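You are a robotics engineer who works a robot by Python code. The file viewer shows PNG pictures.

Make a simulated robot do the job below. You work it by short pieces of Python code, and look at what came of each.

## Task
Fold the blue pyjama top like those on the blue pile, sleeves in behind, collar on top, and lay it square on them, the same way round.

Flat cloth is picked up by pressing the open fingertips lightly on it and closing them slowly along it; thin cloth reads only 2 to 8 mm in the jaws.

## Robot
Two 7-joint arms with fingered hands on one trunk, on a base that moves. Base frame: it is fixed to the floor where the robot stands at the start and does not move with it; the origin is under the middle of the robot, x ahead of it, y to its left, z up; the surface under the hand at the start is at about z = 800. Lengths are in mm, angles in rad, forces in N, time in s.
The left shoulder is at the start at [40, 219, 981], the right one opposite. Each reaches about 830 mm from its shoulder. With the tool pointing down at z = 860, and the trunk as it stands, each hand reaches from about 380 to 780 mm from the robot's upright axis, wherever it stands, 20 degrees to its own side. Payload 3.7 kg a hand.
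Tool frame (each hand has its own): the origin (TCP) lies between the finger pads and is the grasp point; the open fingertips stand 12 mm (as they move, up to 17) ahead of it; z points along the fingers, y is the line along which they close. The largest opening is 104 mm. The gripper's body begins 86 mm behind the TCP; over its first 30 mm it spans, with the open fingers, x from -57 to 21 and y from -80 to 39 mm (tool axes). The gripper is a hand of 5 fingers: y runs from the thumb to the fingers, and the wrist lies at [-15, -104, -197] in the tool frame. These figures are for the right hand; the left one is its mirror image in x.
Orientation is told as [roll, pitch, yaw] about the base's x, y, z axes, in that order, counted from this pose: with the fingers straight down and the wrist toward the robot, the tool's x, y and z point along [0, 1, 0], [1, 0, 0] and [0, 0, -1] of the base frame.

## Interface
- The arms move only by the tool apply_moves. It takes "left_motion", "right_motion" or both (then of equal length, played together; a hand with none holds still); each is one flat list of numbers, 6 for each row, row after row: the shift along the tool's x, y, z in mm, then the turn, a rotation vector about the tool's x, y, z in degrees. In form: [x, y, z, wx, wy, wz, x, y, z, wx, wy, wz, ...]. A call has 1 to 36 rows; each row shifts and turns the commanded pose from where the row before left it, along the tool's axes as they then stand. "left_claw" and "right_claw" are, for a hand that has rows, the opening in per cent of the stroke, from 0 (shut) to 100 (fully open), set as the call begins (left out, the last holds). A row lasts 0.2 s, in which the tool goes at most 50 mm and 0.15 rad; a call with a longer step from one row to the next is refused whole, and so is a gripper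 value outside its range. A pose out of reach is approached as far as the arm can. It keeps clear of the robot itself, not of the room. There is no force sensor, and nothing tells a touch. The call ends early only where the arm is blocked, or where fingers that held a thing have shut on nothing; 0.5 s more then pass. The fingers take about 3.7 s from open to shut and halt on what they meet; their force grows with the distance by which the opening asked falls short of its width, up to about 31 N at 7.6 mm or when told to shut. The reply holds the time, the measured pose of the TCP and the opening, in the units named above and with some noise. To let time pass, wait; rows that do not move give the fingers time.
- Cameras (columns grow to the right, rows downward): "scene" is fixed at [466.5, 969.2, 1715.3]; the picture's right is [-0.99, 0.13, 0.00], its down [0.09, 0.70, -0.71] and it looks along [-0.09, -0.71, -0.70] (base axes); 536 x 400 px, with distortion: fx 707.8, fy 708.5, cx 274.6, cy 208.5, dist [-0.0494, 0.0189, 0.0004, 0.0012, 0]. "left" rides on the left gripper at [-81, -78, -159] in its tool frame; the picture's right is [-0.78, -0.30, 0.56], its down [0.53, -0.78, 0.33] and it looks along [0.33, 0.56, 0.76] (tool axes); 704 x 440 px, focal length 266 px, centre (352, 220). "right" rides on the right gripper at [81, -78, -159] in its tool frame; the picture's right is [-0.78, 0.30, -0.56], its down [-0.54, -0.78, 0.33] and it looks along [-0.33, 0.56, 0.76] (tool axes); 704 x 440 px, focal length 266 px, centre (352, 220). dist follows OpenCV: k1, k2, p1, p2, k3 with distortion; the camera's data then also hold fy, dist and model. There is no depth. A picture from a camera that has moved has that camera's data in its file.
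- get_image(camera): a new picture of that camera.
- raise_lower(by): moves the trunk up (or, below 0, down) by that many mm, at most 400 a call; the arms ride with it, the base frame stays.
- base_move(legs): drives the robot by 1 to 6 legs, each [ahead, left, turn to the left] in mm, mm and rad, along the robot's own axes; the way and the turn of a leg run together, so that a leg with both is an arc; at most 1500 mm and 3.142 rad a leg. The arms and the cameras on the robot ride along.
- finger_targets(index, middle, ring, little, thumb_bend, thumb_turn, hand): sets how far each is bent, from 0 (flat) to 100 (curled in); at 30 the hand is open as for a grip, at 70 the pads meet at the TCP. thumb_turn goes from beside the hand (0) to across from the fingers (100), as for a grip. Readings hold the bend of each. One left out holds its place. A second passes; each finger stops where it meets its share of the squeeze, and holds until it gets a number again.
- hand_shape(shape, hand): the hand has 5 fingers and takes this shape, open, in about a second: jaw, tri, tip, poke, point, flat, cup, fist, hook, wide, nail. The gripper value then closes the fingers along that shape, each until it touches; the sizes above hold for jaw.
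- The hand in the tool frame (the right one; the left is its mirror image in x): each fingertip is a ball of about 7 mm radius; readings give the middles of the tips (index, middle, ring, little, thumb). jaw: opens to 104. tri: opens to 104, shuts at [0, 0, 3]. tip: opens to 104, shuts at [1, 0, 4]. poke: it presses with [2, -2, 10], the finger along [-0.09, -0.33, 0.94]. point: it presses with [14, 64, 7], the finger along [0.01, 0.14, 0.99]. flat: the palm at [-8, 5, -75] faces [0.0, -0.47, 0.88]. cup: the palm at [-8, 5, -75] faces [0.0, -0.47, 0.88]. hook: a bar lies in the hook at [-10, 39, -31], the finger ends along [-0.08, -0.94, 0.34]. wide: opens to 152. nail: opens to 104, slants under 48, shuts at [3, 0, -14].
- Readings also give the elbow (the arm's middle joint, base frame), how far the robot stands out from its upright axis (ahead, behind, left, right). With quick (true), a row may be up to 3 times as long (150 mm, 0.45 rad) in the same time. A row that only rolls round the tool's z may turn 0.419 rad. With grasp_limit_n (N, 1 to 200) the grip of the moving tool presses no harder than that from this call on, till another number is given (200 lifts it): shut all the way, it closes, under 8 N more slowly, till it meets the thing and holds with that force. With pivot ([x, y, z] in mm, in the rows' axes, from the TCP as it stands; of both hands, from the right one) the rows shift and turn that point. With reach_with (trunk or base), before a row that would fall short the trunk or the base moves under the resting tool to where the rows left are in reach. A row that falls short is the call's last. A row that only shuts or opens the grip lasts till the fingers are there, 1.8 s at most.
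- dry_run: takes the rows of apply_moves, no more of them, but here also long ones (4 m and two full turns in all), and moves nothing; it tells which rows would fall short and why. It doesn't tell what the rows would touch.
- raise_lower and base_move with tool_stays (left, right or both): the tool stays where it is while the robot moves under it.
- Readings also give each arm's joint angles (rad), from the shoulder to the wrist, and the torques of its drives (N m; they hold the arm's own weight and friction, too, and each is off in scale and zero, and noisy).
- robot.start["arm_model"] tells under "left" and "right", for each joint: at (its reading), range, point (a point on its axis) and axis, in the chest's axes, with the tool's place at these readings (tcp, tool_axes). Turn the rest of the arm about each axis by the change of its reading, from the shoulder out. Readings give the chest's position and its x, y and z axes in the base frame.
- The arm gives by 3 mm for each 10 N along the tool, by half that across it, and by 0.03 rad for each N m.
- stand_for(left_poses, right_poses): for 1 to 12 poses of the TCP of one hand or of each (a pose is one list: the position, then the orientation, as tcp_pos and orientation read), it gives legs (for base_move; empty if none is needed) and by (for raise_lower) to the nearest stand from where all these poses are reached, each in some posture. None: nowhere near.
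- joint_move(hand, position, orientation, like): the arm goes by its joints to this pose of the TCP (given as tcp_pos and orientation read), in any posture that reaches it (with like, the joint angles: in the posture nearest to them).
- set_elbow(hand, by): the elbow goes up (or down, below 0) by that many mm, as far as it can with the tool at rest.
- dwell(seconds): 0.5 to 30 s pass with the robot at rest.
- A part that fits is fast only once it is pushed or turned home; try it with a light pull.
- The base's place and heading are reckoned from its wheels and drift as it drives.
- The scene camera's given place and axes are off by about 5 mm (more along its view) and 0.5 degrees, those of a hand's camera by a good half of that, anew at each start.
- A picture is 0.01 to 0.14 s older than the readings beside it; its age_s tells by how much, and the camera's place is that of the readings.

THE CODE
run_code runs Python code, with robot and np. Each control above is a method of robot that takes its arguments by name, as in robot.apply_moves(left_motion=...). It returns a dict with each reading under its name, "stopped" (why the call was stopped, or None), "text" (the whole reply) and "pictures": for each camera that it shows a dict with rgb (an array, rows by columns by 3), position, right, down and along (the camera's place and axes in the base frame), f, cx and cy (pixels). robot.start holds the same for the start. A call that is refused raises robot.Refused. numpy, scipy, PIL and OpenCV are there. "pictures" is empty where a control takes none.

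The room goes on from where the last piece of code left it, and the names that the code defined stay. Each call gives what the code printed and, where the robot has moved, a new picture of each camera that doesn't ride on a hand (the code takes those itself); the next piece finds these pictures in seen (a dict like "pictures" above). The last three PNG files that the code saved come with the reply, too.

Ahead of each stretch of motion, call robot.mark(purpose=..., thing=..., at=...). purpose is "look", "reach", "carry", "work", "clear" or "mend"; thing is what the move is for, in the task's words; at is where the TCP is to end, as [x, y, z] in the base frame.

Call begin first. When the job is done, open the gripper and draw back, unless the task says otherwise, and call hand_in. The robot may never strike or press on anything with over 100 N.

Request:
begin()

```text
The code runs in /workdir/runs/start0.
t: 0.0
left_tcp_pos: [305.1, 461.8, 1068.1]
left_orientation: [0.002, 0.009, 0.002]
left_width: 103.6
left_shape: jaw
left_bend: [30.0, 30.0, 30.0, 30.0, 30.0, 97.0]
left_fingertips: [[-6.0, 57.5, 2.7], [11.2, 59.3, 4.0], [27.8, 59.4, 0.2], [43.0, 57.3, -18.7], [-0.1, -59.0, 2.4]]
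left_joint angles: [0.712, 1.95, 0.031, 1.775, 1.958, -1.599, 0.199]
left_joint torques: [2.66, 9.48, 3.49, -1.63, -0.05, 0.87, -0.03]
left_elbow: [-22.2, 513.9, 1083.1]
right_tcp_pos: [422.1, 58.7, 1022.7]
right_orientation: [-0.005, 0.004, -0.007]
right_width: 103.6
right_shape: jaw
right_bend: [30.0, 30.0, 30.0, 30.0, 30.0, 97.0]
right_fingertips: [[5.4, 58.4, 3.4], [-10.7, 59.5, 4.6], [-27.6, 58.4, 0.6], [-43.3, 57.2, -18.4], [0.7, -59.3, 2.1]]
right_joint angles: [2.082, 0.124, -1.333, 1.611, -1.695, 1.803, -1.681]
right_joint torques: [12.84, 2.75, 5.36, -1.74, -0.56, -0.34, -0.08]
right_elbow: [314.0, -238.9, 1140.0]
trunk travel left (down, up): [-217.0, 254.0]
robot x, y, heading: [2.5, -0.9, 0.004]
stands out: [500.0, 430.0, 580.0, 290.0]
chest position: [-0.1, 2.3, 979.8]
chest axes: [[1.0, 0.0, -0.0001], [0.0, 1.0, -0.0023], [0.0001, 0.0023, 1.0]]
at 0 s; pictures: scene
```

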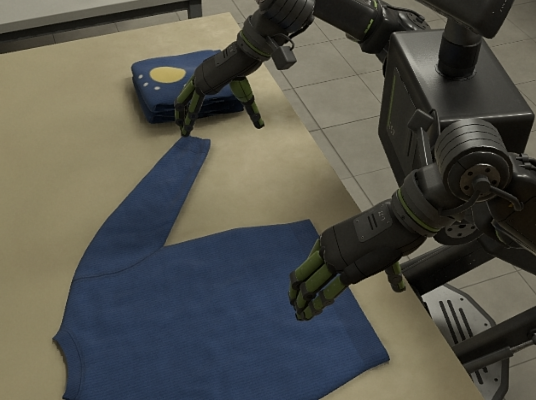

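```python
import numpy as np, cv2, json
from PIL import Image
print({k:(v if k!='pictures' else None) for k,v in robot.start.items() if k not in ('text',)})
def save(p,name,scale=1):
    im=Image.fromarray(p['rgb'])
    if scale!=1: im=im.resize((int(im.width*scale),int(im.height*scale)),Image.LANCZOS)
    im.save(name)
P={}
for c in ['scene','left','right']:
    r=robot.get_image(camera=c)
    P[c]=r['pictures'][c]
    print({k:v for k,v in P[c].items() if k!='rgb'})
    save(P[c],c+'.png',2.5 if c=='scene' else 2)
```

```text
{'stopped': None, 't': 0.0, 'left_tcp_pos': [305.1, 461.8, 1068.1], 'left_orientation': [0.002, 0.009, 0.002], 'left_width': 103.6, 'left_shape': 'jaw', 'left_bend': [30.0, 30.0, 30.0, 30.0, 30.0, 97.0], 'left_fingertips': [[-6.0, 57.5, 2.7], [11.2, 59.3, 4.0], [27.8, 59.4, 0.2], [43.0, 57.3, -18.7], [-0.1, -59.0, 2.4]], 'left_joint angles': [0.712, 1.95, 0.031, 1.775, 1.958, -1.599, 0.199], 'left_joint torques': [2.66, 9.48, 3.49, -1.63, -0.05, 0.87, -0.03], 'left_elbow': [-22.2, 513.9, 1083.1], 'right_tcp_pos': [422.1, 58.7, 1022.7], 'right_orientation': [-0.005, 0.004, -0.007], 'right_width': 103.6, 'right_shape': 'jaw', 'right_bend': [30.0, 30.0, 30.0, 30.0, 30.0, 97.0], 'right_fingertips': [[5.4, 58.4, 3.4], [-10.7, 59.5, 4.6], [-27.6, 58.4, 0.6], [-43.3, 57.2, -18.4], [0.7, -59.3, 2.1]], 'right_joint angles': [2.082, 0.124, -1.333, 1.611, -1.695, 1.803, -1.681], 'right_joint torques': [12.84, 2.75, 5.36, -1.74, -0.56, -0.34, -0.08], 'right_elbow': [314.0, -238.9, 1140.0], 'trunk travel left (down, up)': [-217.0, 254.0], 'robot x, y, heading': [2.5, -0.9, 0.004], 'stands out': [500.0, 430.0, 580.0, 290.0], 'chest position': [-0.1, 2.3, 979.8], 'chest axes': [[1.0, 0.0, -0.0001], [0.0, 1.0, -0.0023], [0.0001, 0.0023, 1.0]], 'pictures': None,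 'arm_model': {'left': {'at': [0.71122, 1.94918, 0.03211, 1.77465, 1.95878, -1.5982, 0.19984], 'range': [[-1.15192, 2.96706], [-0.40143, 2.56563], [-2.56563, 2.56563], [0.03491, 2.51327], [-2.86234, 2.86234], [-2.00713, 2.00713], [-3.00197, 3.00197]], 'point': [[39.9, 148.4, 0.9], [39.9, 216.9, 1.1], [17.0, 305.3, 27.9], [-21.8, 511.2, 104.0], [48.7, 510.5, 168.9], [202.2, 470.5, 289.1], [235.0, 470.8, 245.0]], 'axis': [[0.0, -1.0, -0.0023], [0.7575, -0.0015, 0.6529], [0.2412, -0.9286, -0.282], [0.6307, 0.3708, -0.6817], [-0.7712, 0.201, -0.6041], [-0.1581, -0.9796, -0.1242], [-0.5954, -0.0058, 0.8034]], 'slides': [False, False, False, False, False, False, False], 'tcp': [305.1, 456.8, 91.0], 'tool_axes': [[-0.0014, 1.0, 0.0061], [1.0, 0.0015, -0.0081], [-0.0081, 0.0061, -0.9999]]}, 'right': {'at': [2.08218, 0.12357, -1.33291, 1.61024, -1.69559, 1.80293, -1.6811], 'range': [[-1.15192, 2.96706], [-0.40143, 2.56563], [-2.56563, 2.56563], [0.03491, 2.51327], [-2.86234, 2.86234], [-2.00713, 2.00713], [-3.00197, 3.00197]], 'point': [[39.9, -152.8, 0.2], [39.9, -221.4, 0.1], [122.3, -233.2, 46.3], [314.2, -241.5, 159.4], [327.3, -152.5, 192.4], [318.3, 40.2, 241.6], [351.3, 39.9, 197.5]], 'axis': [[0.0, -1.0, -0.0023], [0.4894, 0.002, -0.8721], [0.8654, -0.1243, 0.4854], [-0.5009, -0.2358, 0.8328], [-0.0451, 0.968, 0.2469], [-0.7953, 0.1148, -0.5953], [0.5987, -0.0054, -0.8009]], 'slides': [False, False, False, False, False, False, False], 'tcp': [422.1, 54.2, 43.9], 'tool_axes': [[0.007, 1.0, -0.0015], [1.0, -0.007, -0.0038], [-0.0038, -0.0015, -1.0]]}}}
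{'position': array([ 466.5,  969.2, 1715.3]), 'right': array([-0.9911,  0.133 ,  0.    ]), 'down': array([ 0.0935,  0.6961, -0.7118]), 'along': array([-0.0947, -0.7055, -0.7024]), 'f': 707.8, 'cx': 274.6, 'cy': 208.5, 'fy': 708.5, 'dist': array([-0.0494,  0.0189,  0.0004,  0.0012,  0.    ]), 'model': 'radial', 'age_s': 0.119}
{'position': array([ 228.2,  381.4, 1228.4]), 'right': array([-0.2986, -0.7757, -0.5559]), 'down': array([-0.7802,  0.5339, -0.326 ]), 'along': array([ 0.5497,  0.3363, -0.7646]), 'f': 265.8, 'cx': 352.0, 'cy': 220.0, 'age_s': 0.04}
{'position': array([ 343.1,  142. , 1182.4]), 'right': array([ 0.2924, -0.7747,  0.5607]), 'down': array([-0.7813, -0.5316, -0.327 ]), 'along': array([ 0.5514, -0.3424, -0.7608]), 'f': 265.8, 'cx': 352.0, 'cy': 220.0, 'age_s': 0.05}
at 0 s; pictures: scene.png, left.png, right.png
```

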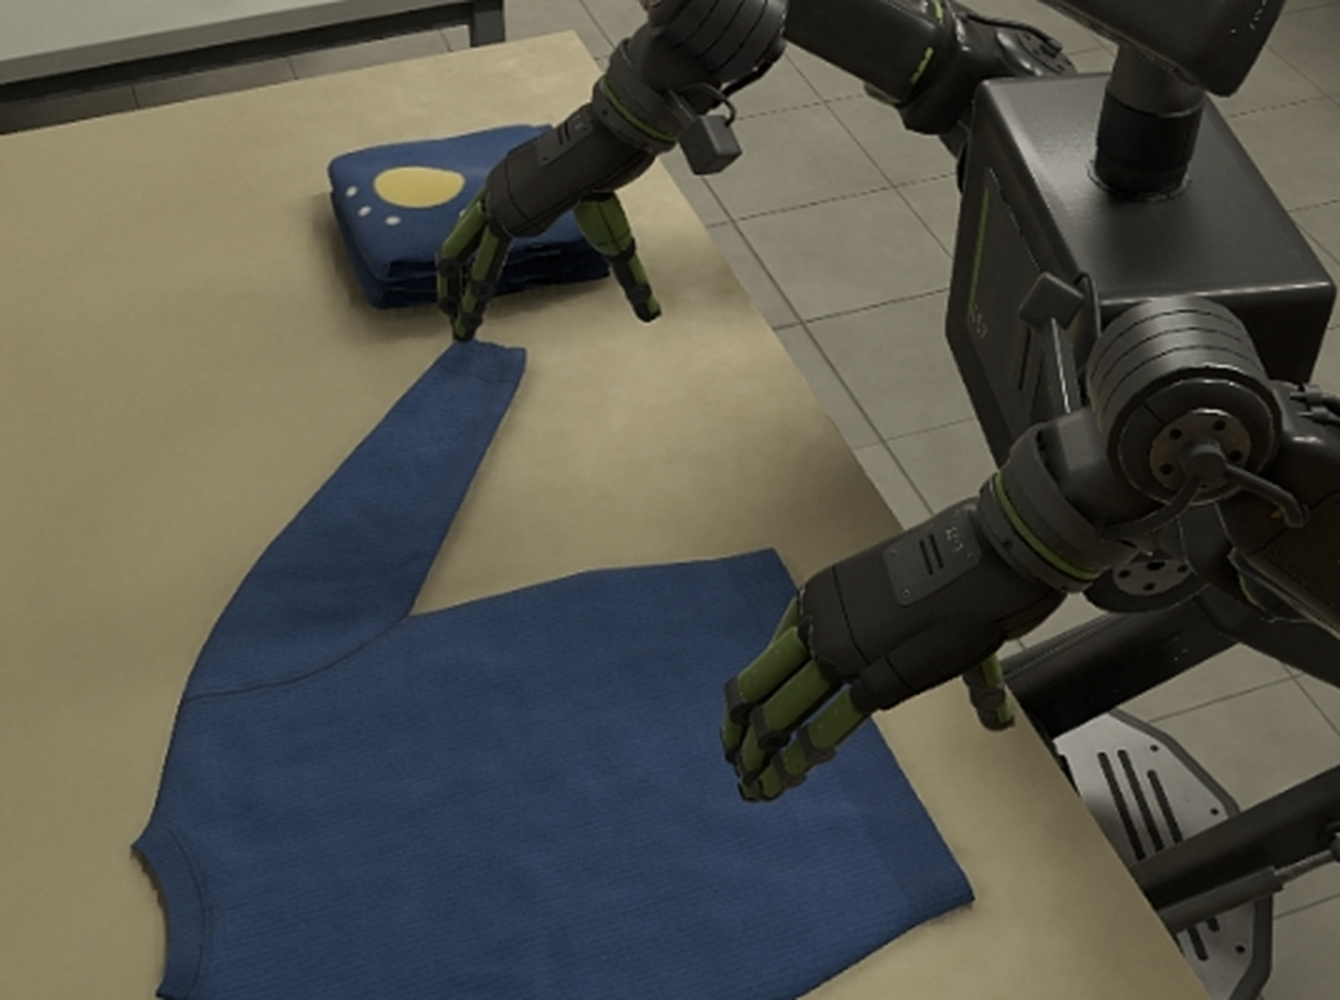

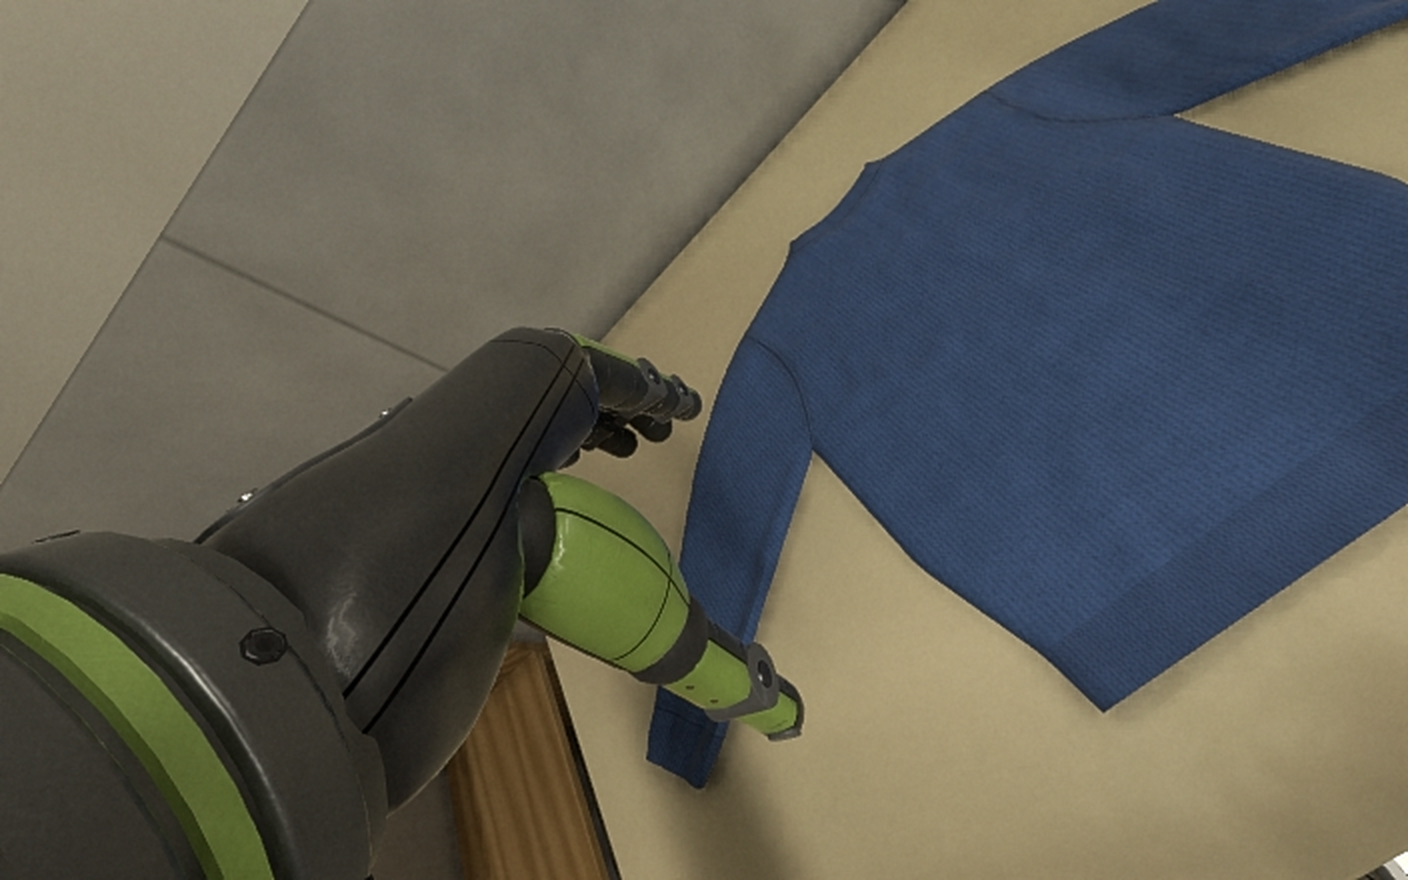

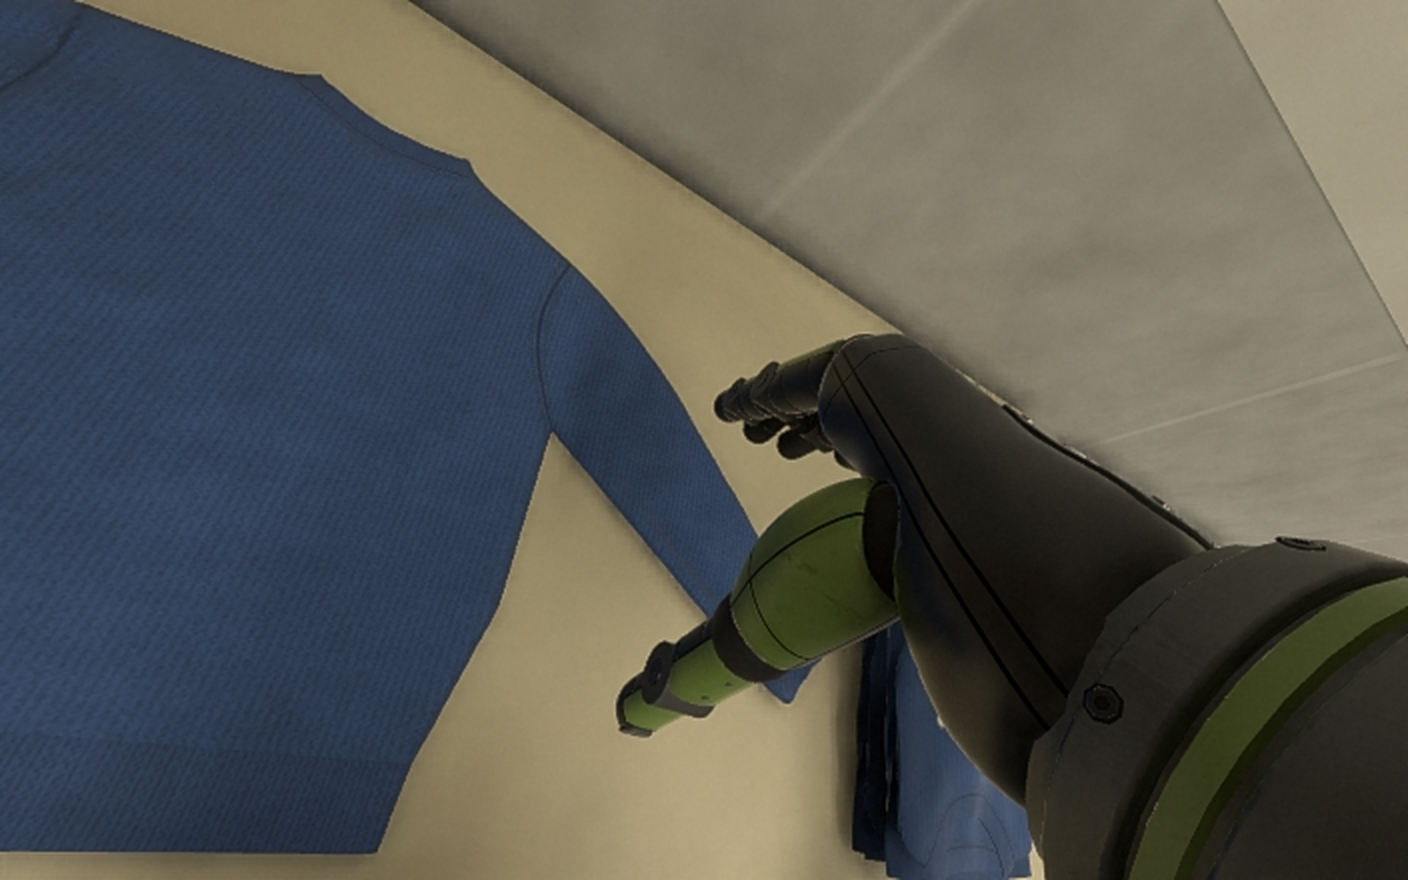

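```python
def proj(p,X):
    X=np.asarray(X,float); d=X-p['position']
    x=d@p['right']; y=d@p['down']; z=d@p['along']
    z=np.where(z>1,z,np.nan)
    x=x/z;y=y/z
    if 'dist' in p and p['dist'] is not None:
        k1,k2,p1,p2,k3=p['dist']; r2=x*x+y*y
        rad=1+k1*r2+k2*r2*r2+k3*r2**3
        x,y=x*rad+2*p1*x*y+p2*(r2+2*x*x), y*rad+p1*(r2+2*y*y)+2*p2*x*y
    return np.stack([p['f']*x+p['cx'],p.get('fy',p['f'])*y+p['cy']],-1)
def ray(p,u,v):
    K=np.array([[p['f'],0,p['cx']],[0,p.get('fy',p['f']),p['cy']],[0,0,1]])
    xy=cv2.undistortPoints(np.array([[[u,v]]],float),K,np.array(p.get('dist',np.zeros(5)),float))[0,0]
    d=xy[0]*p['right']+xy[1]*p['down']+p['along']; return d/np.linalg.norm(d)
def back(p,u,v,z=800):
    d=ray(p,u,v); return p['position']+d*(z-p['position'][2])/d[2]
def tri(obs):
    A=np.zeros((3,3));b=np.zeros(3)
    for p,u,v in obs:
        d=ray(p,u,v);M=np.eye(3)-np.outer(d,d);A+=M;b+=M@p['position']
    X=np.linalg.solve(A,b)
    return X,[np.round(proj(p,X)-[u,v],1) for p,u,v in obs]
def ortho(p,name=None,z=800,xr=(150,950),yr=(-550,850),s=1.0,grid=100,gain=1.3):
    # picture: up = +x, left = +y
    xs=np.arange(xr[1],xr[0],-1/s); ys=np.arange(yr[1],yr[0],-1/s)
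    Y,X=np.meshgrid(ys,xs)
    uv=proj(p,np.stack([X,Y,np.full_like(X,z)],-1)); uv=np.nan_to_num(uv,nan=-10).astype(np.float32)
    im=cv2.remap(p['rgb'],uv[...,0],uv[...,1],cv2.INTER_CUBIC)
    im=np.clip(im.astype(float)*gain,0,255).astype(np.uint8)
    if grid:
        ov=im.copy()
        for x in range(int(np.ceil(xr[0]/grid)*grid),int(xr[1]),grid):
            r=int((xr[1]-x)*s); cv2.line(ov,(0,r),(im.shape[1],r),(255,255,255),1); cv2.putText(im,str(x),(2,r-2),0,0.45,(255,60,60),1);cv2.putText(ov,str(x),(2,r-2),0,0.45,(255,60,60),1)
        for y in range(int(np.ceil(yr[0]/grid)*grid),int(yr[1]),grid):
            c=int((yr[1]-y)*s); cv2.line(ov,(c,0),(c,im.shape[0]),(255,255,255),1); cv2.putText(im,str(y),(c+2,12),0,0.45,(255,60,60),1);cv2.putText(ov,str(y),(c+2,12),0,0.45,(255,60,60),1)
        im=cv2.addWeighted(im,0.75,ov,0.25,0)
    if name: Image.fromarray(im).save(name)
    return im
for c in P: ortho(P[c],'o_'+c+'.png')
P0=dict(P)
```

```text
at 0 s; pictures: o_scene.png, o_left.png, o_right.png
```

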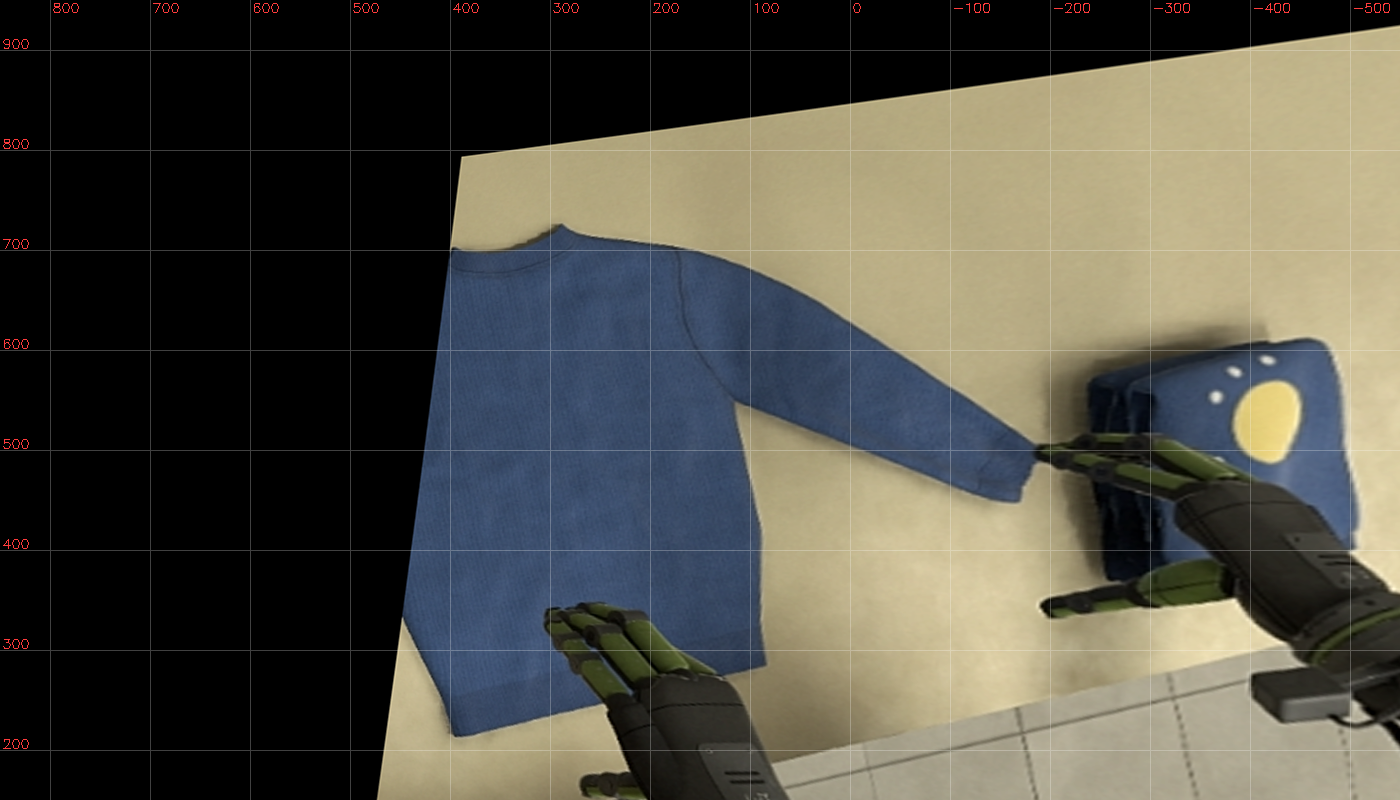

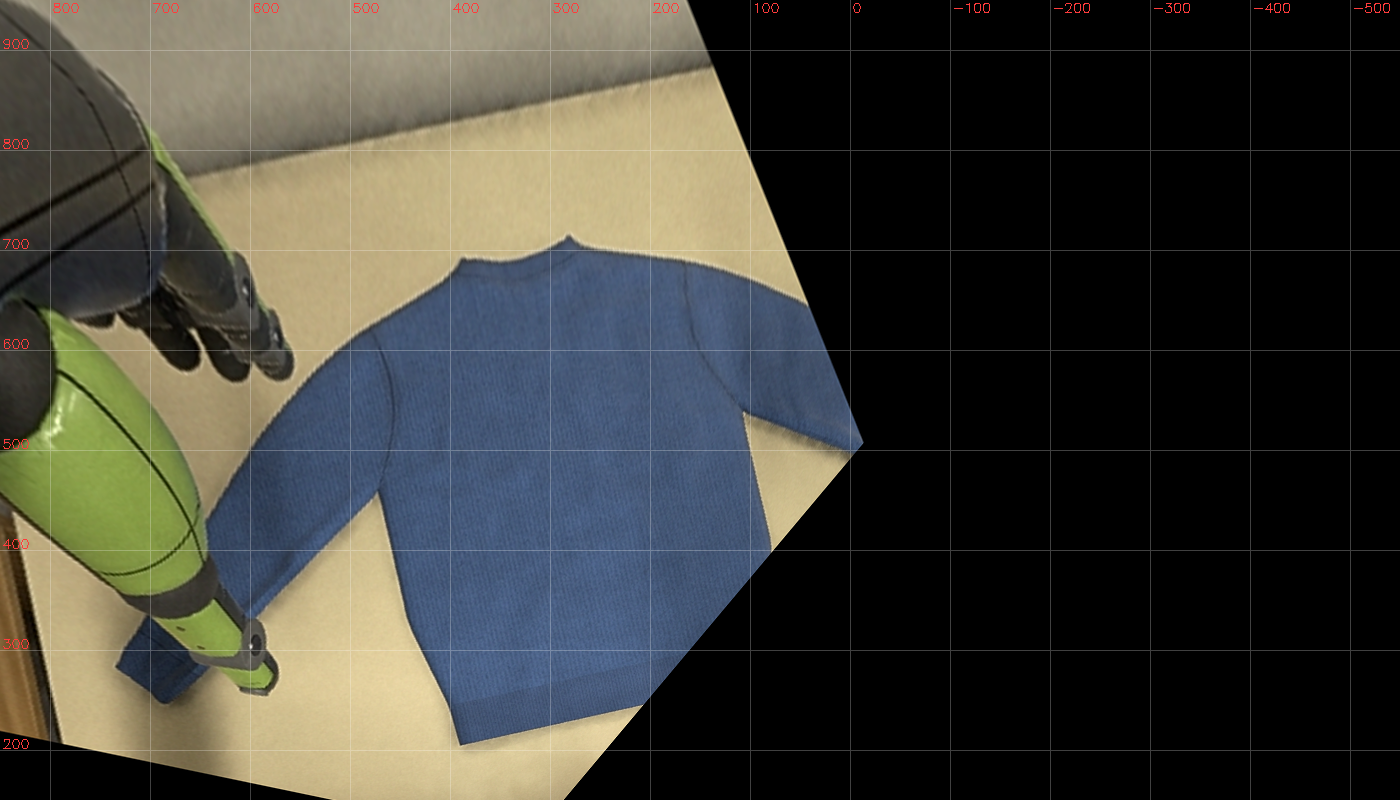

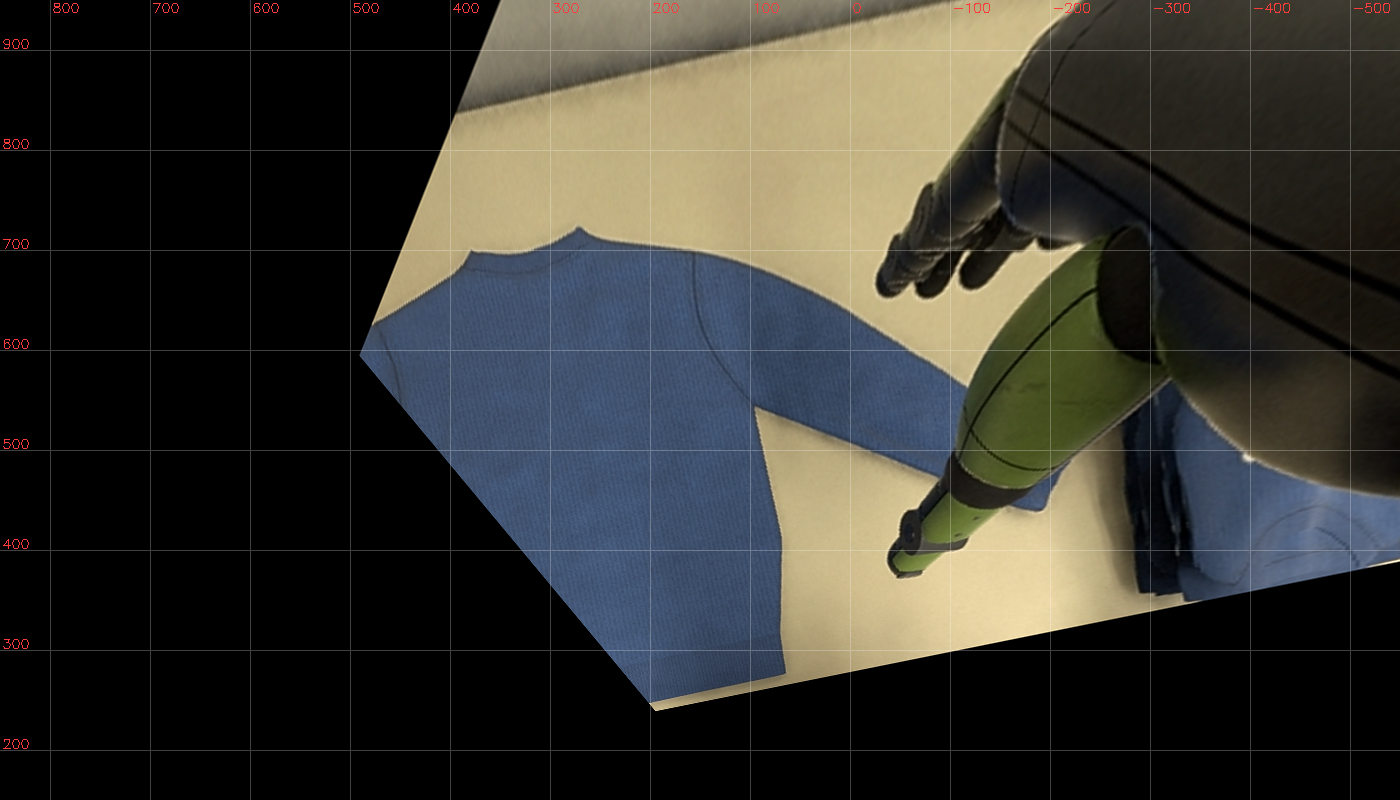

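```python
def crop(p,box,name,s=6,gain=1.5):
    im=Image.fromarray(np.clip(p['rgb'].astype(float)*gain,0,255).astype(np.uint8)).crop(box)
    im.resize((im.width*s,im.height*s),Image.BICUBIC).save(name)
S,L,R=P['scene'],P['left'],P['right']
print('collarR',tri([(S,131/2.5-.3,848/2.5-.3),(L,866/2-.25,164/2-.25),(R,468/2-.25,160/2-.25)]))
print('collarL',tri([(S,157/2.5-.3,995/2.5-.3),(L,791/2-.25,242/2-.25),(R,320/2-.25,74/2-.25)]))
print('pitR',tri([(S,411/2.5-.3,616/2.5-.3),(L,1174/2-.25,115/2-.25),(R,553/2-.25,432/2-.25)]))
print('hemR',tri([(S,774/2.5-.3,548/2.5-.3),(R,378/2-.25,853/2-.25)]))
print('hemL',tri([(S,974/2.5-.3,901/2.5-.3),(L,1104/2-.25,712/2-.25)]))
print('cuffR',tri([(S,526/2.5-.3,349/2.5-.3),(R,790/2-.25,703/2-.25)]))
crop(S,(115,30,275,150),'a.png',8,1.8)
crop(R,(400,290,540,440),'b.png',7,1.8)
```

```text
collarR (array([733.01374111, 277.24368946, 784.6400135 ]), [array([-1.6, -0.8]), array([ 0., -1.]), array([-2.3,  1.3])])
collarL (array([707.77995699, 387.64601492, 786.56213596]), [array([-1.4, -0.7]), array([-0.3, -0.6]), array([-2. ,  1.4])])
pitR (array([552.06761872,  94.07869939, 779.08217114]), [array([-1.7, -1.2]), array([0.4, 0.4]), array([-1.8,  0.7])])
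hemR (array([275.57545451,  57.79788308, 772.43037967]), [array([ 1.7, -0.3]), array([ 1.8, -3.4])])
hemL (array([207.21207288, 388.90500435, 785.4821012 ]), [array([2.1, 0.3]), array([-0.9, -2.9])])
cuffR (array([ 448.87650679, -228.28970734,  755.10344005]), [array([-1.4, -1.4]), array([-2.,  1.])])
at 0 s; pictures: a.png, b.png
```

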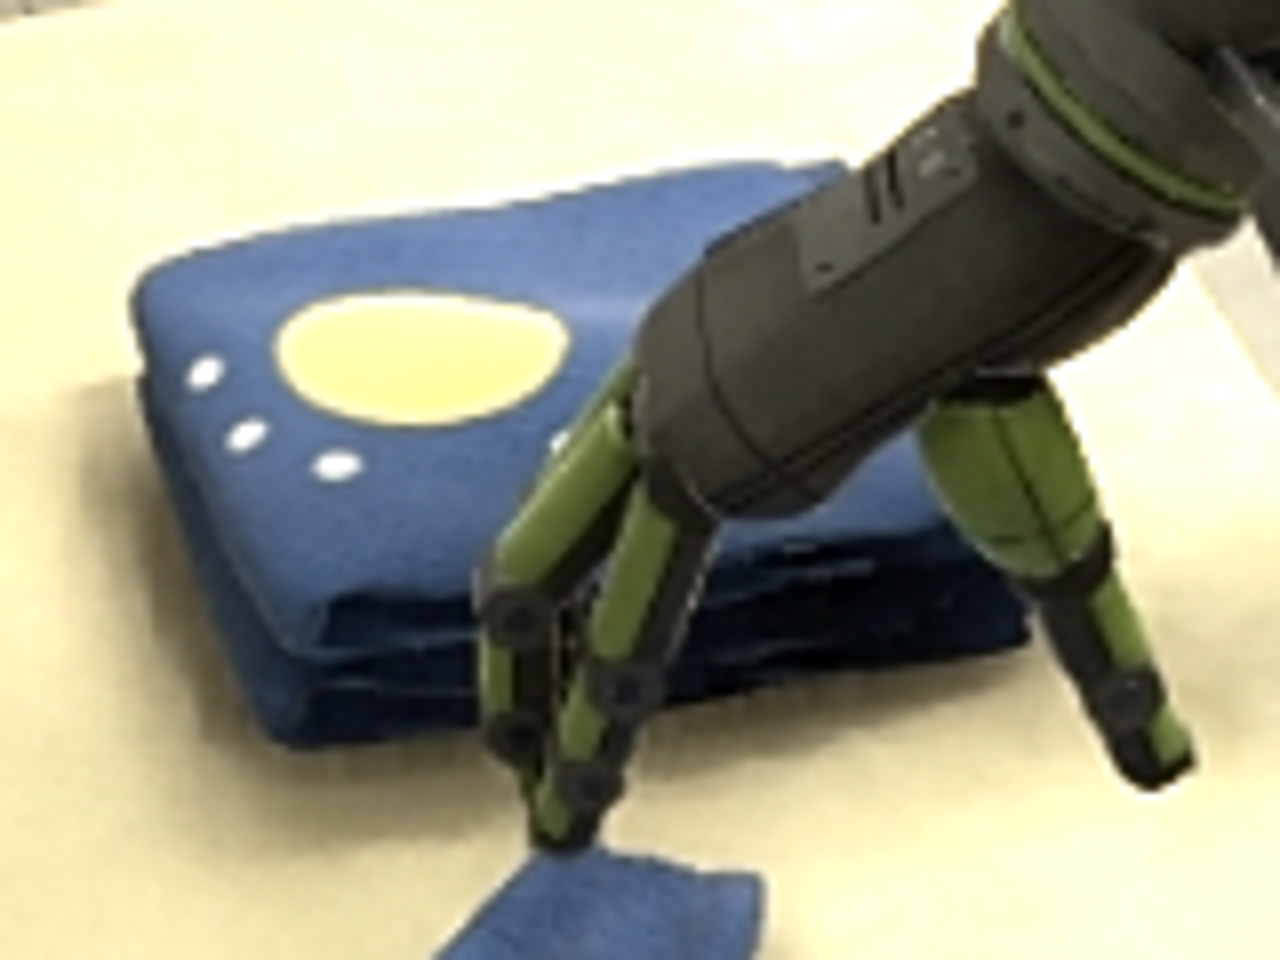

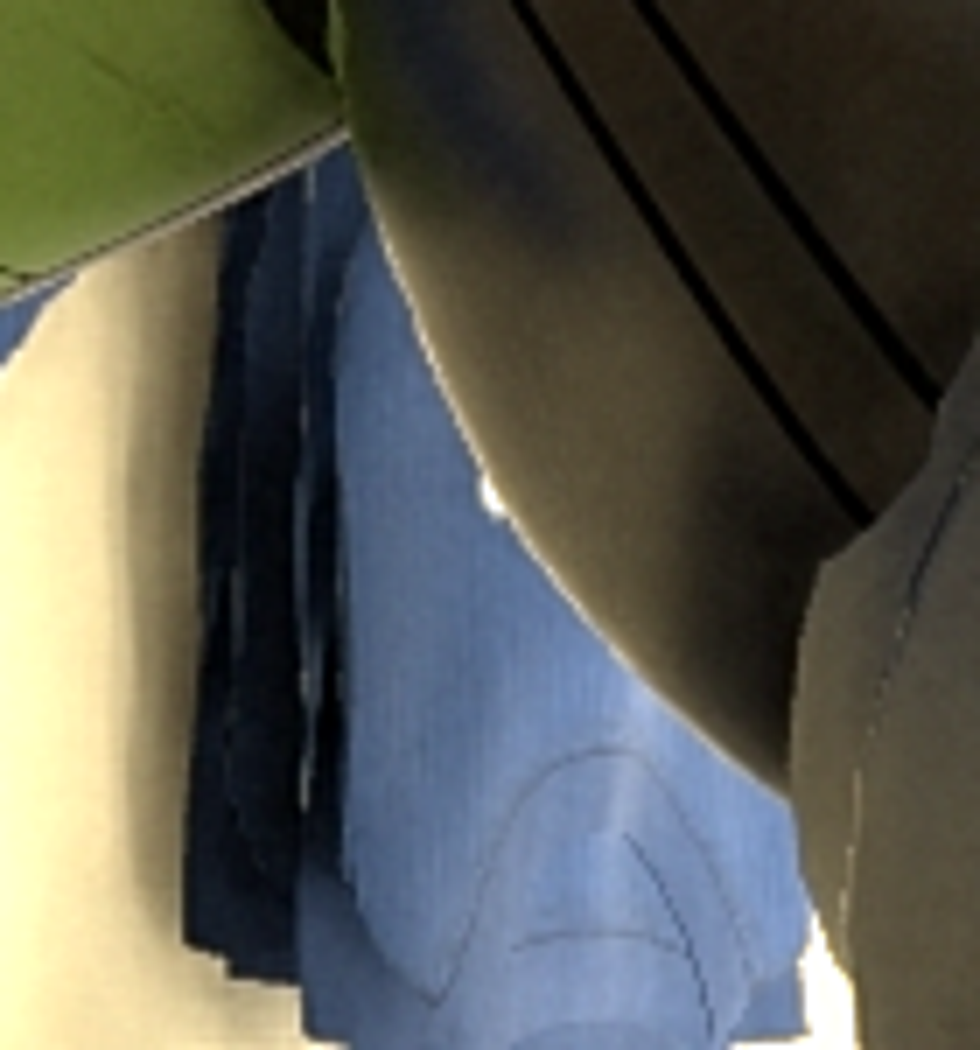

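```python
import os
print(os.cpu_count())
from scipy.spatial.transform import Rotation as Rot
R0=np.array([[0,1,0],[1,0,0],[0,0,-1]],float).T
def o2R(o): return Rot.from_euler('xyz',o).as_matrix()@R0
def R2o(R): return Rot.from_matrix(R@R0.T).as_euler('xyz')
st=robot.start
tips={}
for h in ['left','right']:
    Rm=o2R(st[h+'_orientation']); tips[h]=np.array(st[h+'_tcp_pos'])+np.array(st[h+'_fingertips'])@Rm.T
def marked(p,pts,box,s,gain=1.8):
    im=Image.fromarray(np.clip(p['rgb'].astype(float)*gain,0,255).astype(np.uint8)).crop(box)
    im=np.array(im.resize((im.width*s,im.height*s),Image.BICUBIC))
    for X in pts:
        uv=proj(p,X); d=(X-p['position'])@p['along']
        c=((uv-box[:2]+.5)*s).astype(int)
        cv2.circle(im,(int(c[0]),int(c[1])),int(7*p['f']/d*s),(255,0,0),1)
    return im
a=marked(S,tips['right'],(165,90,275,150),10); b=marked(S,tips['left'],(280,260,420,330),8)
W=max(a.shape[1],b.shape[1]); 
def vst(ims):
    W=max(i.shape[1] for i in ims); return np.vstack([np.pad(i,((0,0),(0,W-i.shape[1]),(0,0))) for i in ims])
def hst(ims):
    H=max(i.shape[0] for i in ims); return np.hstack([np.pad(i,((0,H-i.shape[0]),(0,0),(0,0))) for i in ims])
Image.fromarray(vst([a,b])).save('a.png')
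Image.fromarray(hst([marked(L,tips['left'],(290,170,420,390),5),marked(R,tips['right'],(290,170,420,390),5)])).save('b.png')
```

```text
2
at 0 s; pictures: a.png, b.png
```

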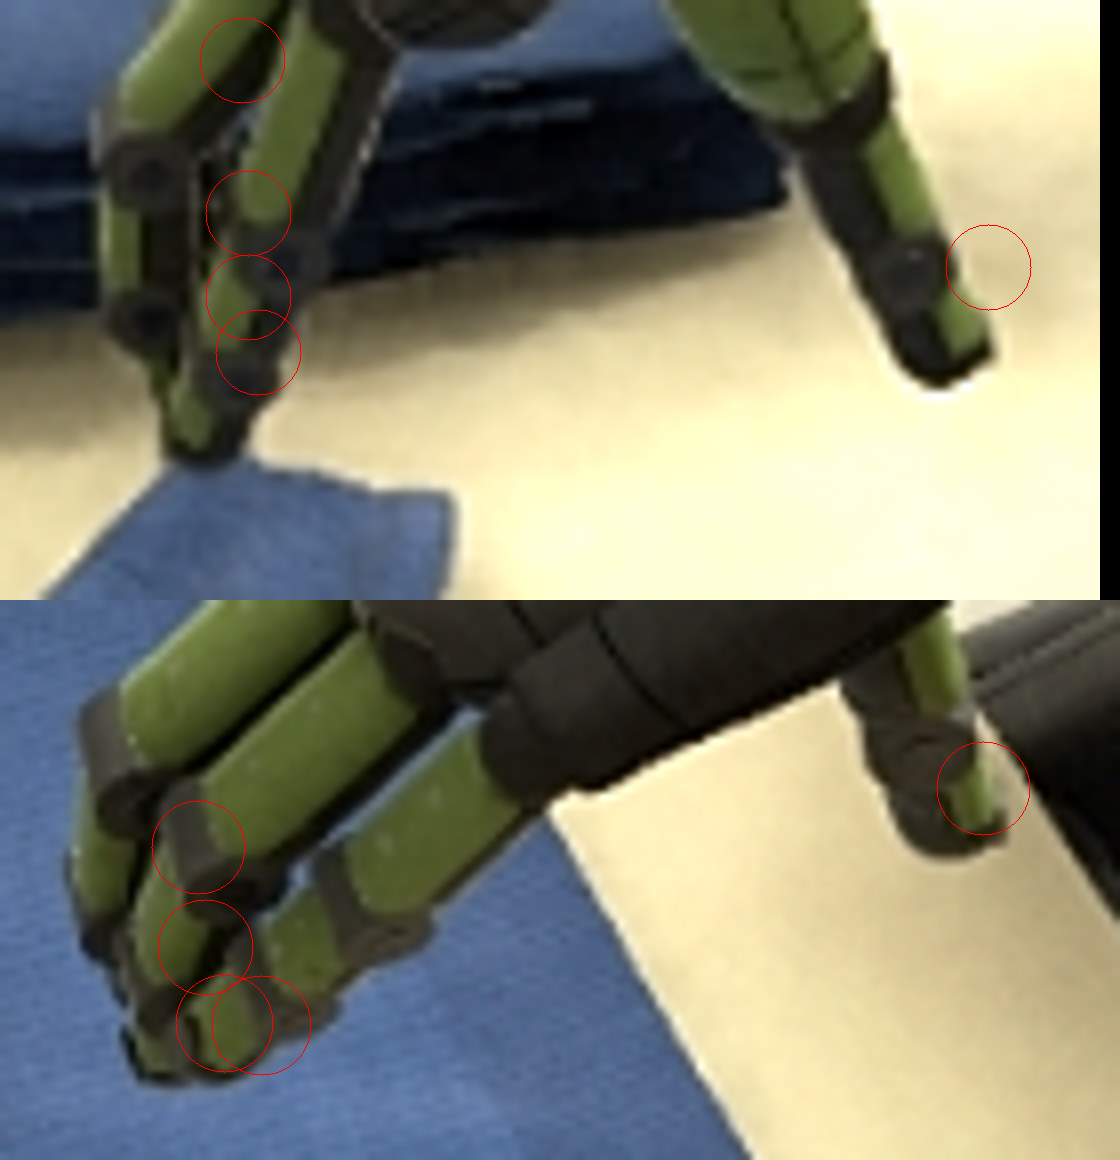

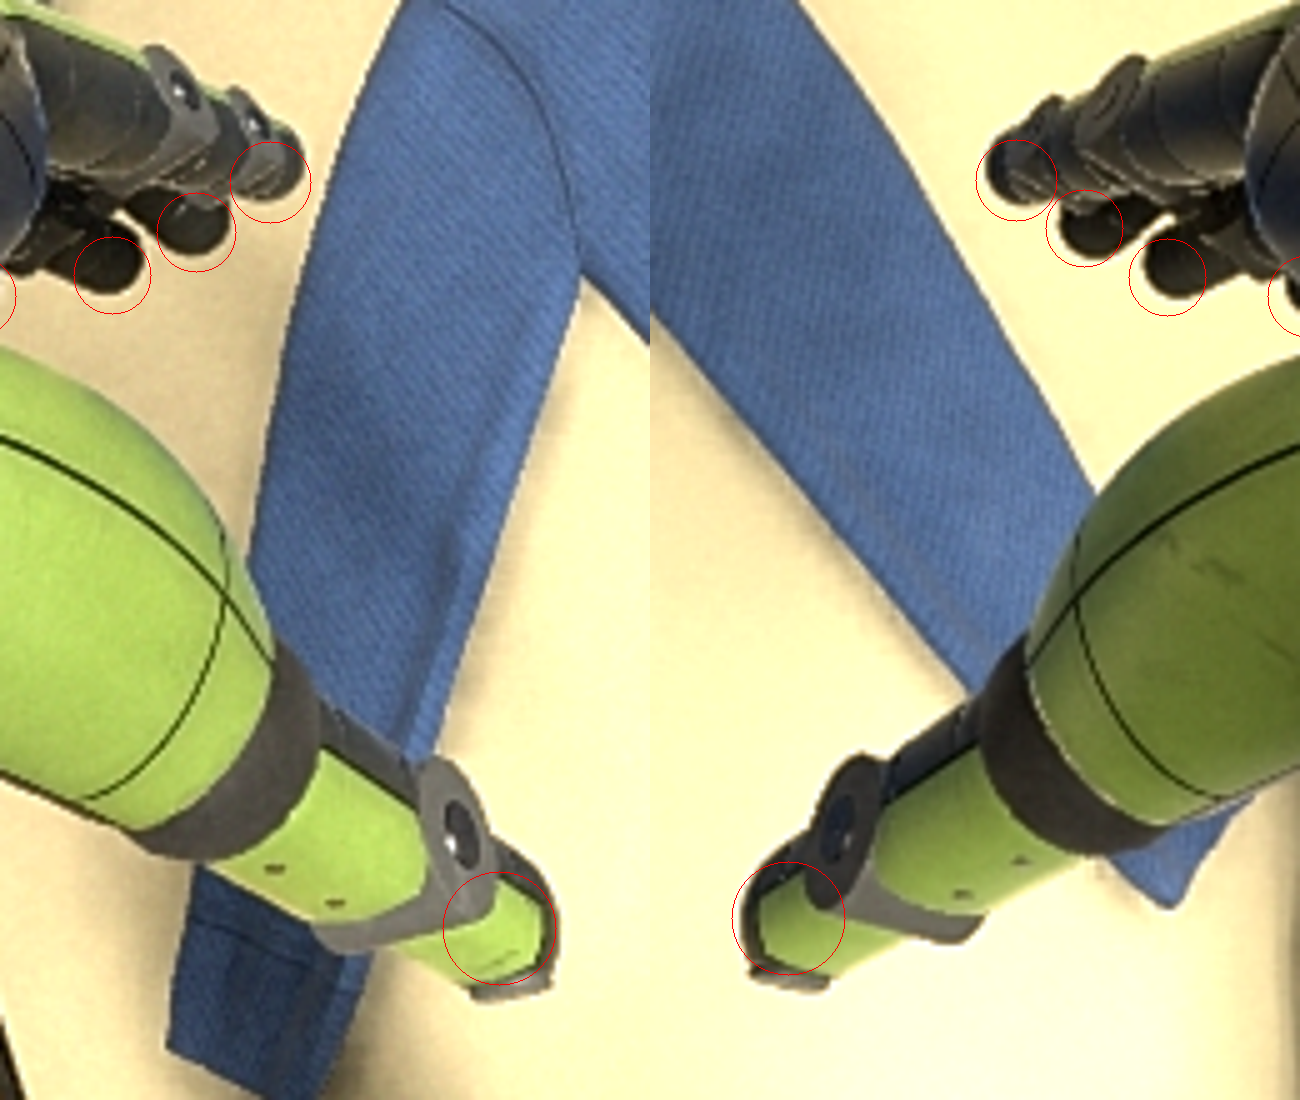

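```python
from scipy.optimize import least_squares
from scipy.spatial import cKDTree
def adj(p,d):
    q=dict(p); M=np.stack([p['right'],p['down'],p['along']],1)
    U,_,Vt=np.linalg.svd(M); M=U@Vt
    q['position']=p['position']+M@d[:3]; M=M@Rot.from_rotvec(d[3:6]).as_matrix()
    q['right'],q['down'],q['along']=M.T; return q
def backN(p,uv,z):
    K=np.array([[p['f'],0,p['cx']],[0,p.get('fy',p['f']),p['cy']],[0,0,1]])
    xy=cv2.undistortPoints(np.asarray(uv,float).reshape(-1,1,2),K,np.array(p.get('dist',np.zeros(5)),float))[:,0]
    d=xy[:,:1]*p['right']+xy[:,1:]*p['down']+p['along']
    return p['position']+d*((z-p['position'][2])/d[:,2])[:,None]
def contour(p,up=4):
    im=cv2.resize(p['rgb'],None,fx=up,fy=up,interpolation=cv2.INTER_CUBIC).astype(float)
    b=cv2.GaussianBlur(im[...,2]-im[...,0],(0,0),2)
    m=(b>2).astype(np.uint8)
    n,lab,stt,_=cv2.connectedComponentsWithStats(m); k=1+np.argmax(stt[1:,4]); m=(lab==k).astype(np.uint8)
    c=max(cv2.findContours(m,cv2.RETR_EXTERNAL,cv2.CHAIN_APPROX_NONE)[0],key=len)[:,0]
    tan=((b<-22)&(im[...,0]>im[...,1])&(im[...,0]>85)).astype(np.uint8)
    dt=cv2.distanceTransform(1-tan,cv2.DIST_L2,3)
    ok=dt[c[:,1],c[:,0]]<2.0*up
    return (c[ok]+.5)/up-.5
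C={k:contour(P0[k]) for k in P0}
print({k:len(C[k]) for k in C})
obsS=[(tips['right'][4],(258.5,123.5)),(tips['right'][0],(185,132)),(tips['left'][4],(397.6,286)),(tips['left'][2],(300.5,315))]
f=lambda u,v:(290+u/5-.5,170+v/5-.5)
obsL=[(tips['left'][0],f(268,168)),(tips['left'][1],f(195,220)),(tips['left'][2],f(108,258)),(tips['left'][4],f(503,915))]
obsR=[(tips['right'][0],f(1022-650,172)),(tips['right'][1],f(1095-650,224)),(tips['right'][2],f(1180-650,263)),(tips['right'][4],f(796-650,910))]
def cams(x):
    s=adj(S,x[:6]); l=adj(L,x[6:12]); r=adj(R,x[12:18])
    l['position']=l['position']+x[18:21]; r['position']=r['position']+x[21:24]
    return s,l,r
def res(x,pairs):
    s,l,r=cams(x); cs={'scene':s,'left':l,'right':r}; out=[]
    B={k:backN(cs[k],C[k],x[24])[:,:2] for k in cs}
    for a,b,ia,ib,nn in pairs: out.append(((B[a][ia]-B[b][ib])*nn).sum(1)/1.0/4)
    for i,(X,uv) in enumerate(obsS): out.append((proj(s,X+(x[21:24] if i<2 else x[18:21]))-uv)/1.0)
    for X,uv in obsL: out.append((proj(l,X+x[18:21])-uv)/1.5)
    for X,uv in obsR: out.append((proj(r,X+x[21:24])-uv)/1.5)
    sig=np.r_[4,4,7,[.007]*3,[2]*3,[.005]*3,[2]*3,[.005]*3,[2.5]*6]
    out.append(x[:24]/sig); out.append([(x[24]-802)/15])
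    return np.concatenate(out)
x=np.zeros(25);x[24]=800
for it,thr in enumerate([25,20,12,8,5,4,4,4]):
    cs=dict(zip(['scene','left','right'],cams(x))); B={k:backN(cs[k],C[k],x[24])[:,:2] for k in cs}; pairs=[]
    for a,b in [('scene','left'),('scene','right'),('left','right')]:
        ia=np.arange(0,len(B[a]),8); d,ib=cKDTree(B[b]).query(B[a][ia]); 
        t=B[b][np.clip(ib+8,0,len(B[b])-1)]-B[b][np.clip(ib-8,0,len(B[b])-1)]; ln=np.linalg.norm(t,axis=1); t/=ln[:,None]+1e-9
        ok=(d<thr)&(ln<25)&(np.abs(((B[a][ia]-B[b][ib])*t).sum(1))<2)
        pairs.append((a,b,ia[ok],ib[ok],np.stack([-t[ok,1],t[ok,0]],1)))
    sol=least_squares(res,x,args=(pairs,),x_scale=np.r_[[1,1,1,.002,.002,.002]*3,[1]*7]);x=sol.x
    print(it,[len(p[2]) for p in pairs],round(sol.cost,1),round(x[24],1))
np.set_printoptions(precision=3,suppress=True,linewidth=150)
print(x[:6],x[6:12],x[12:18],x[18:24],x[24],np.sqrt(np.linalg.inv(sol.jac.T@sol.jac)[24,24]))
XC=x.copy(); Sc,Lc,Rc=cams(x)
ims=[ortho(p,z=x[24]) for p in (Sc,Lc,Rc)]
w=[(i.sum(2)>0).astype(float)[...,None] for i in ims]
Image.fromarray((sum(i*ww for i,ww in zip(ims,w))/np.maximum(sum(w),1)).astype(np.uint8)).save('a.png')
```

```text
{'scene': 2499, 'left': 3802, 'right': 3524}
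0 [183, 209, 217] 126.6 804.2
1 [184, 204, 225] 24.4 799.5
2 [184, 204, 226] 21.7 799.0
3 [184, 204, 225] 21.6 799.0
4 [184, 204, 225] 21.5 799.0
5 [184, 204, 225] 21.6 799.0
6 [184, 204, 225] 21.5 799.0
7 [184, 204, 225] 21.6 799.0
[3.11  2.929 5.251 0.011 0.003 0.004] [-0.012  3.392 -0.664  0.007  0.001 -0.004] [-0.383  1.135 -0.008 -0.    -0.005 -0.   ] [ 0.776 -3.311  1.519  0.385  2.826 -0.15 ] 798.9886502989033 2.8577366127168844
at 0 s; pictures: a.png
```

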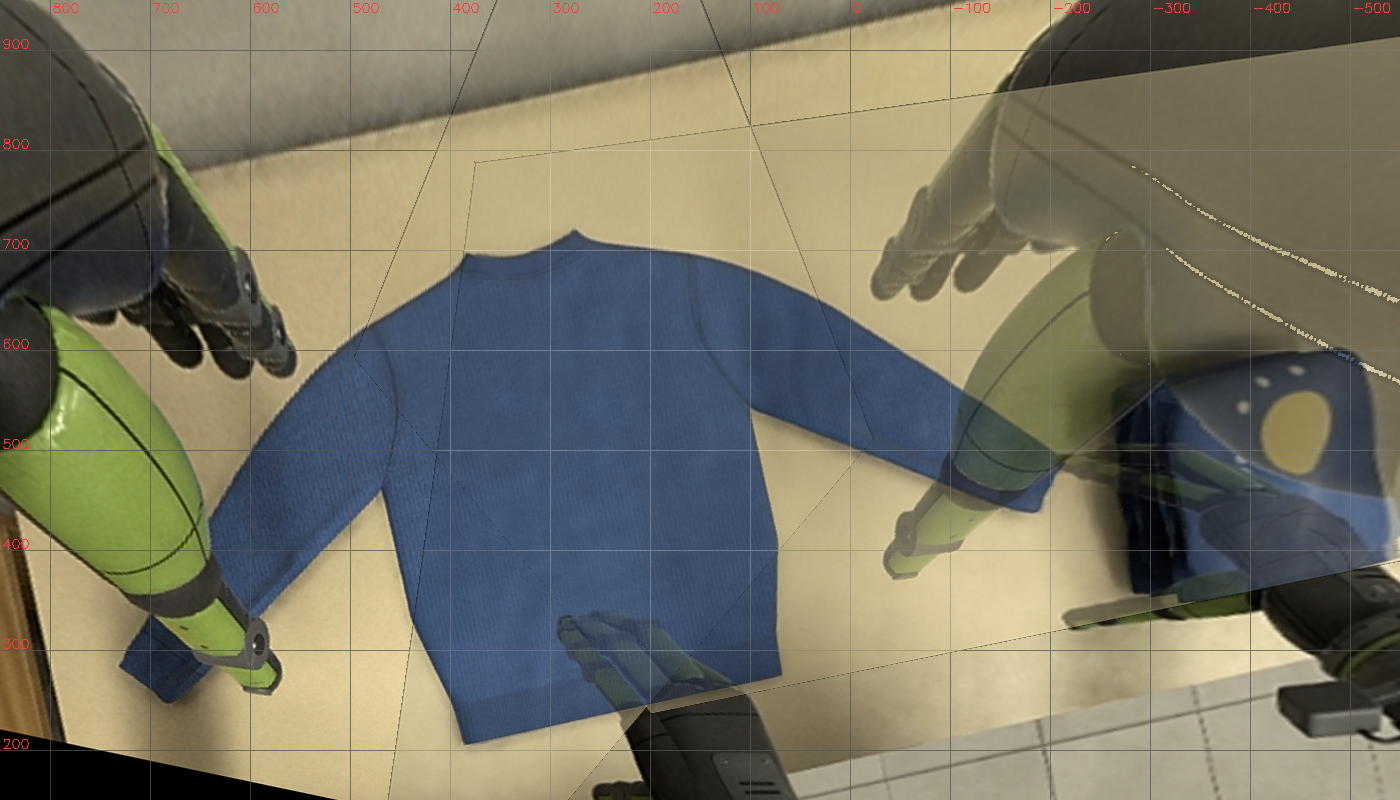

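```python
TH=np.radians(12.3); U=np.array([np.cos(TH),np.sin(TH),0]); V=np.array([-np.sin(TH),np.cos(TH),0]); O=np.array([240.5,226.5,0])
def W_(u,v,z): return O+u*U+v*V+np.array([0,0,z])
def F_(X): d=np.asarray(X)-O; return np.stack([d@U,d@V,d[...,2]],-1)
def fix(p,c): return adj(p,{'scene':XC[:6],'left':XC[6:12],'right':XC[12:18]}[c])
def orthoF(p,name=None,z=800,ur=(-120,560),vr=(-760,560),s=1.0,grid=50,gain=1.4):
    us=np.arange(ur[1],ur[0],-1/s); vs=np.arange(vr[1],vr[0],-1/s)
    Vv,Uu=np.meshgrid(vs,us)
    X=O+Uu[...,None]*U+Vv[...,None]*V+np.array([0,0,z])
    uv=np.nan_to_num(proj(p,X),nan=-10).astype(np.float32)
    im=cv2.remap(p['rgb'],uv[...,0],uv[...,1],cv2.INTER_CUBIC)
    im=np.clip(im.astype(float)*gain,0,255).astype(np.uint8)
    if grid:
        ov=im.copy()
        for x in range(int(np.ceil(ur[0]/grid)*grid),int(ur[1]),grid):
            r=int((ur[1]-x)*s); cv2.line(ov,(0,r),(im.shape[1],r),(255,255,255),1)
            for q in (im,ov): cv2.putText(q,str(x),(2,r-2),0,0.4,(255,40,40),1)
        for y in range(int(np.ceil(vr[0]/grid)*grid),int(vr[1]),grid):
            c=int((vr[1]-y)*s); cv2.line(ov,(c,0),(c,im.shape[0]),(255,255,255),1)
            for q in (im,ov): cv2.putText(q,str(y),(c+2,12),0,0.4,(255,40,40),1)
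        im=cv2.addWeighted(im,0.8,ov,0.2,0)
    if name: Image.fromarray(im).save(name)
    return im
X,e=tri([(Sc,115+568/8-.5,30+440/8-.5),(Rc,400+495/7-.5,290+495/7-.5)]); print(F_(X),e)
zt=X[2]
Image.fromarray(hst([orthoF(Sc,z=zt,ur=(-60,280),vr=(-800,-480),s=2),orthoF(Rc,z=zt,ur=(-60,280),vr=(-800,-480),s=2)])).save('a.png')
Image.fromarray(hst([orthoF(Sc,z=799,ur=(-60,280),vr=(-800,-480),s=2),orthoF(Rc,z=799,ur=(-60,280),vr=(-800,-480),s=2)])).save('b.png')
ims=[orthoF(p,z=799) for p in (Sc,Lc,Rc)]
w=[(i.sum(2)>160).astype(float)[...,None] for i in ims]
Image.fromarray((sum(i*ww for i,ww in zip(ims,w))/np.maximum(sum(w),1)).astype(np.uint8)).save('c.png')
```

```text
[ 110.794 -602.664  837.189] [array([0. , 0.2]), array([0.2, 0. ])]
at 0 s; pictures: a.png, b.png, c.png
```

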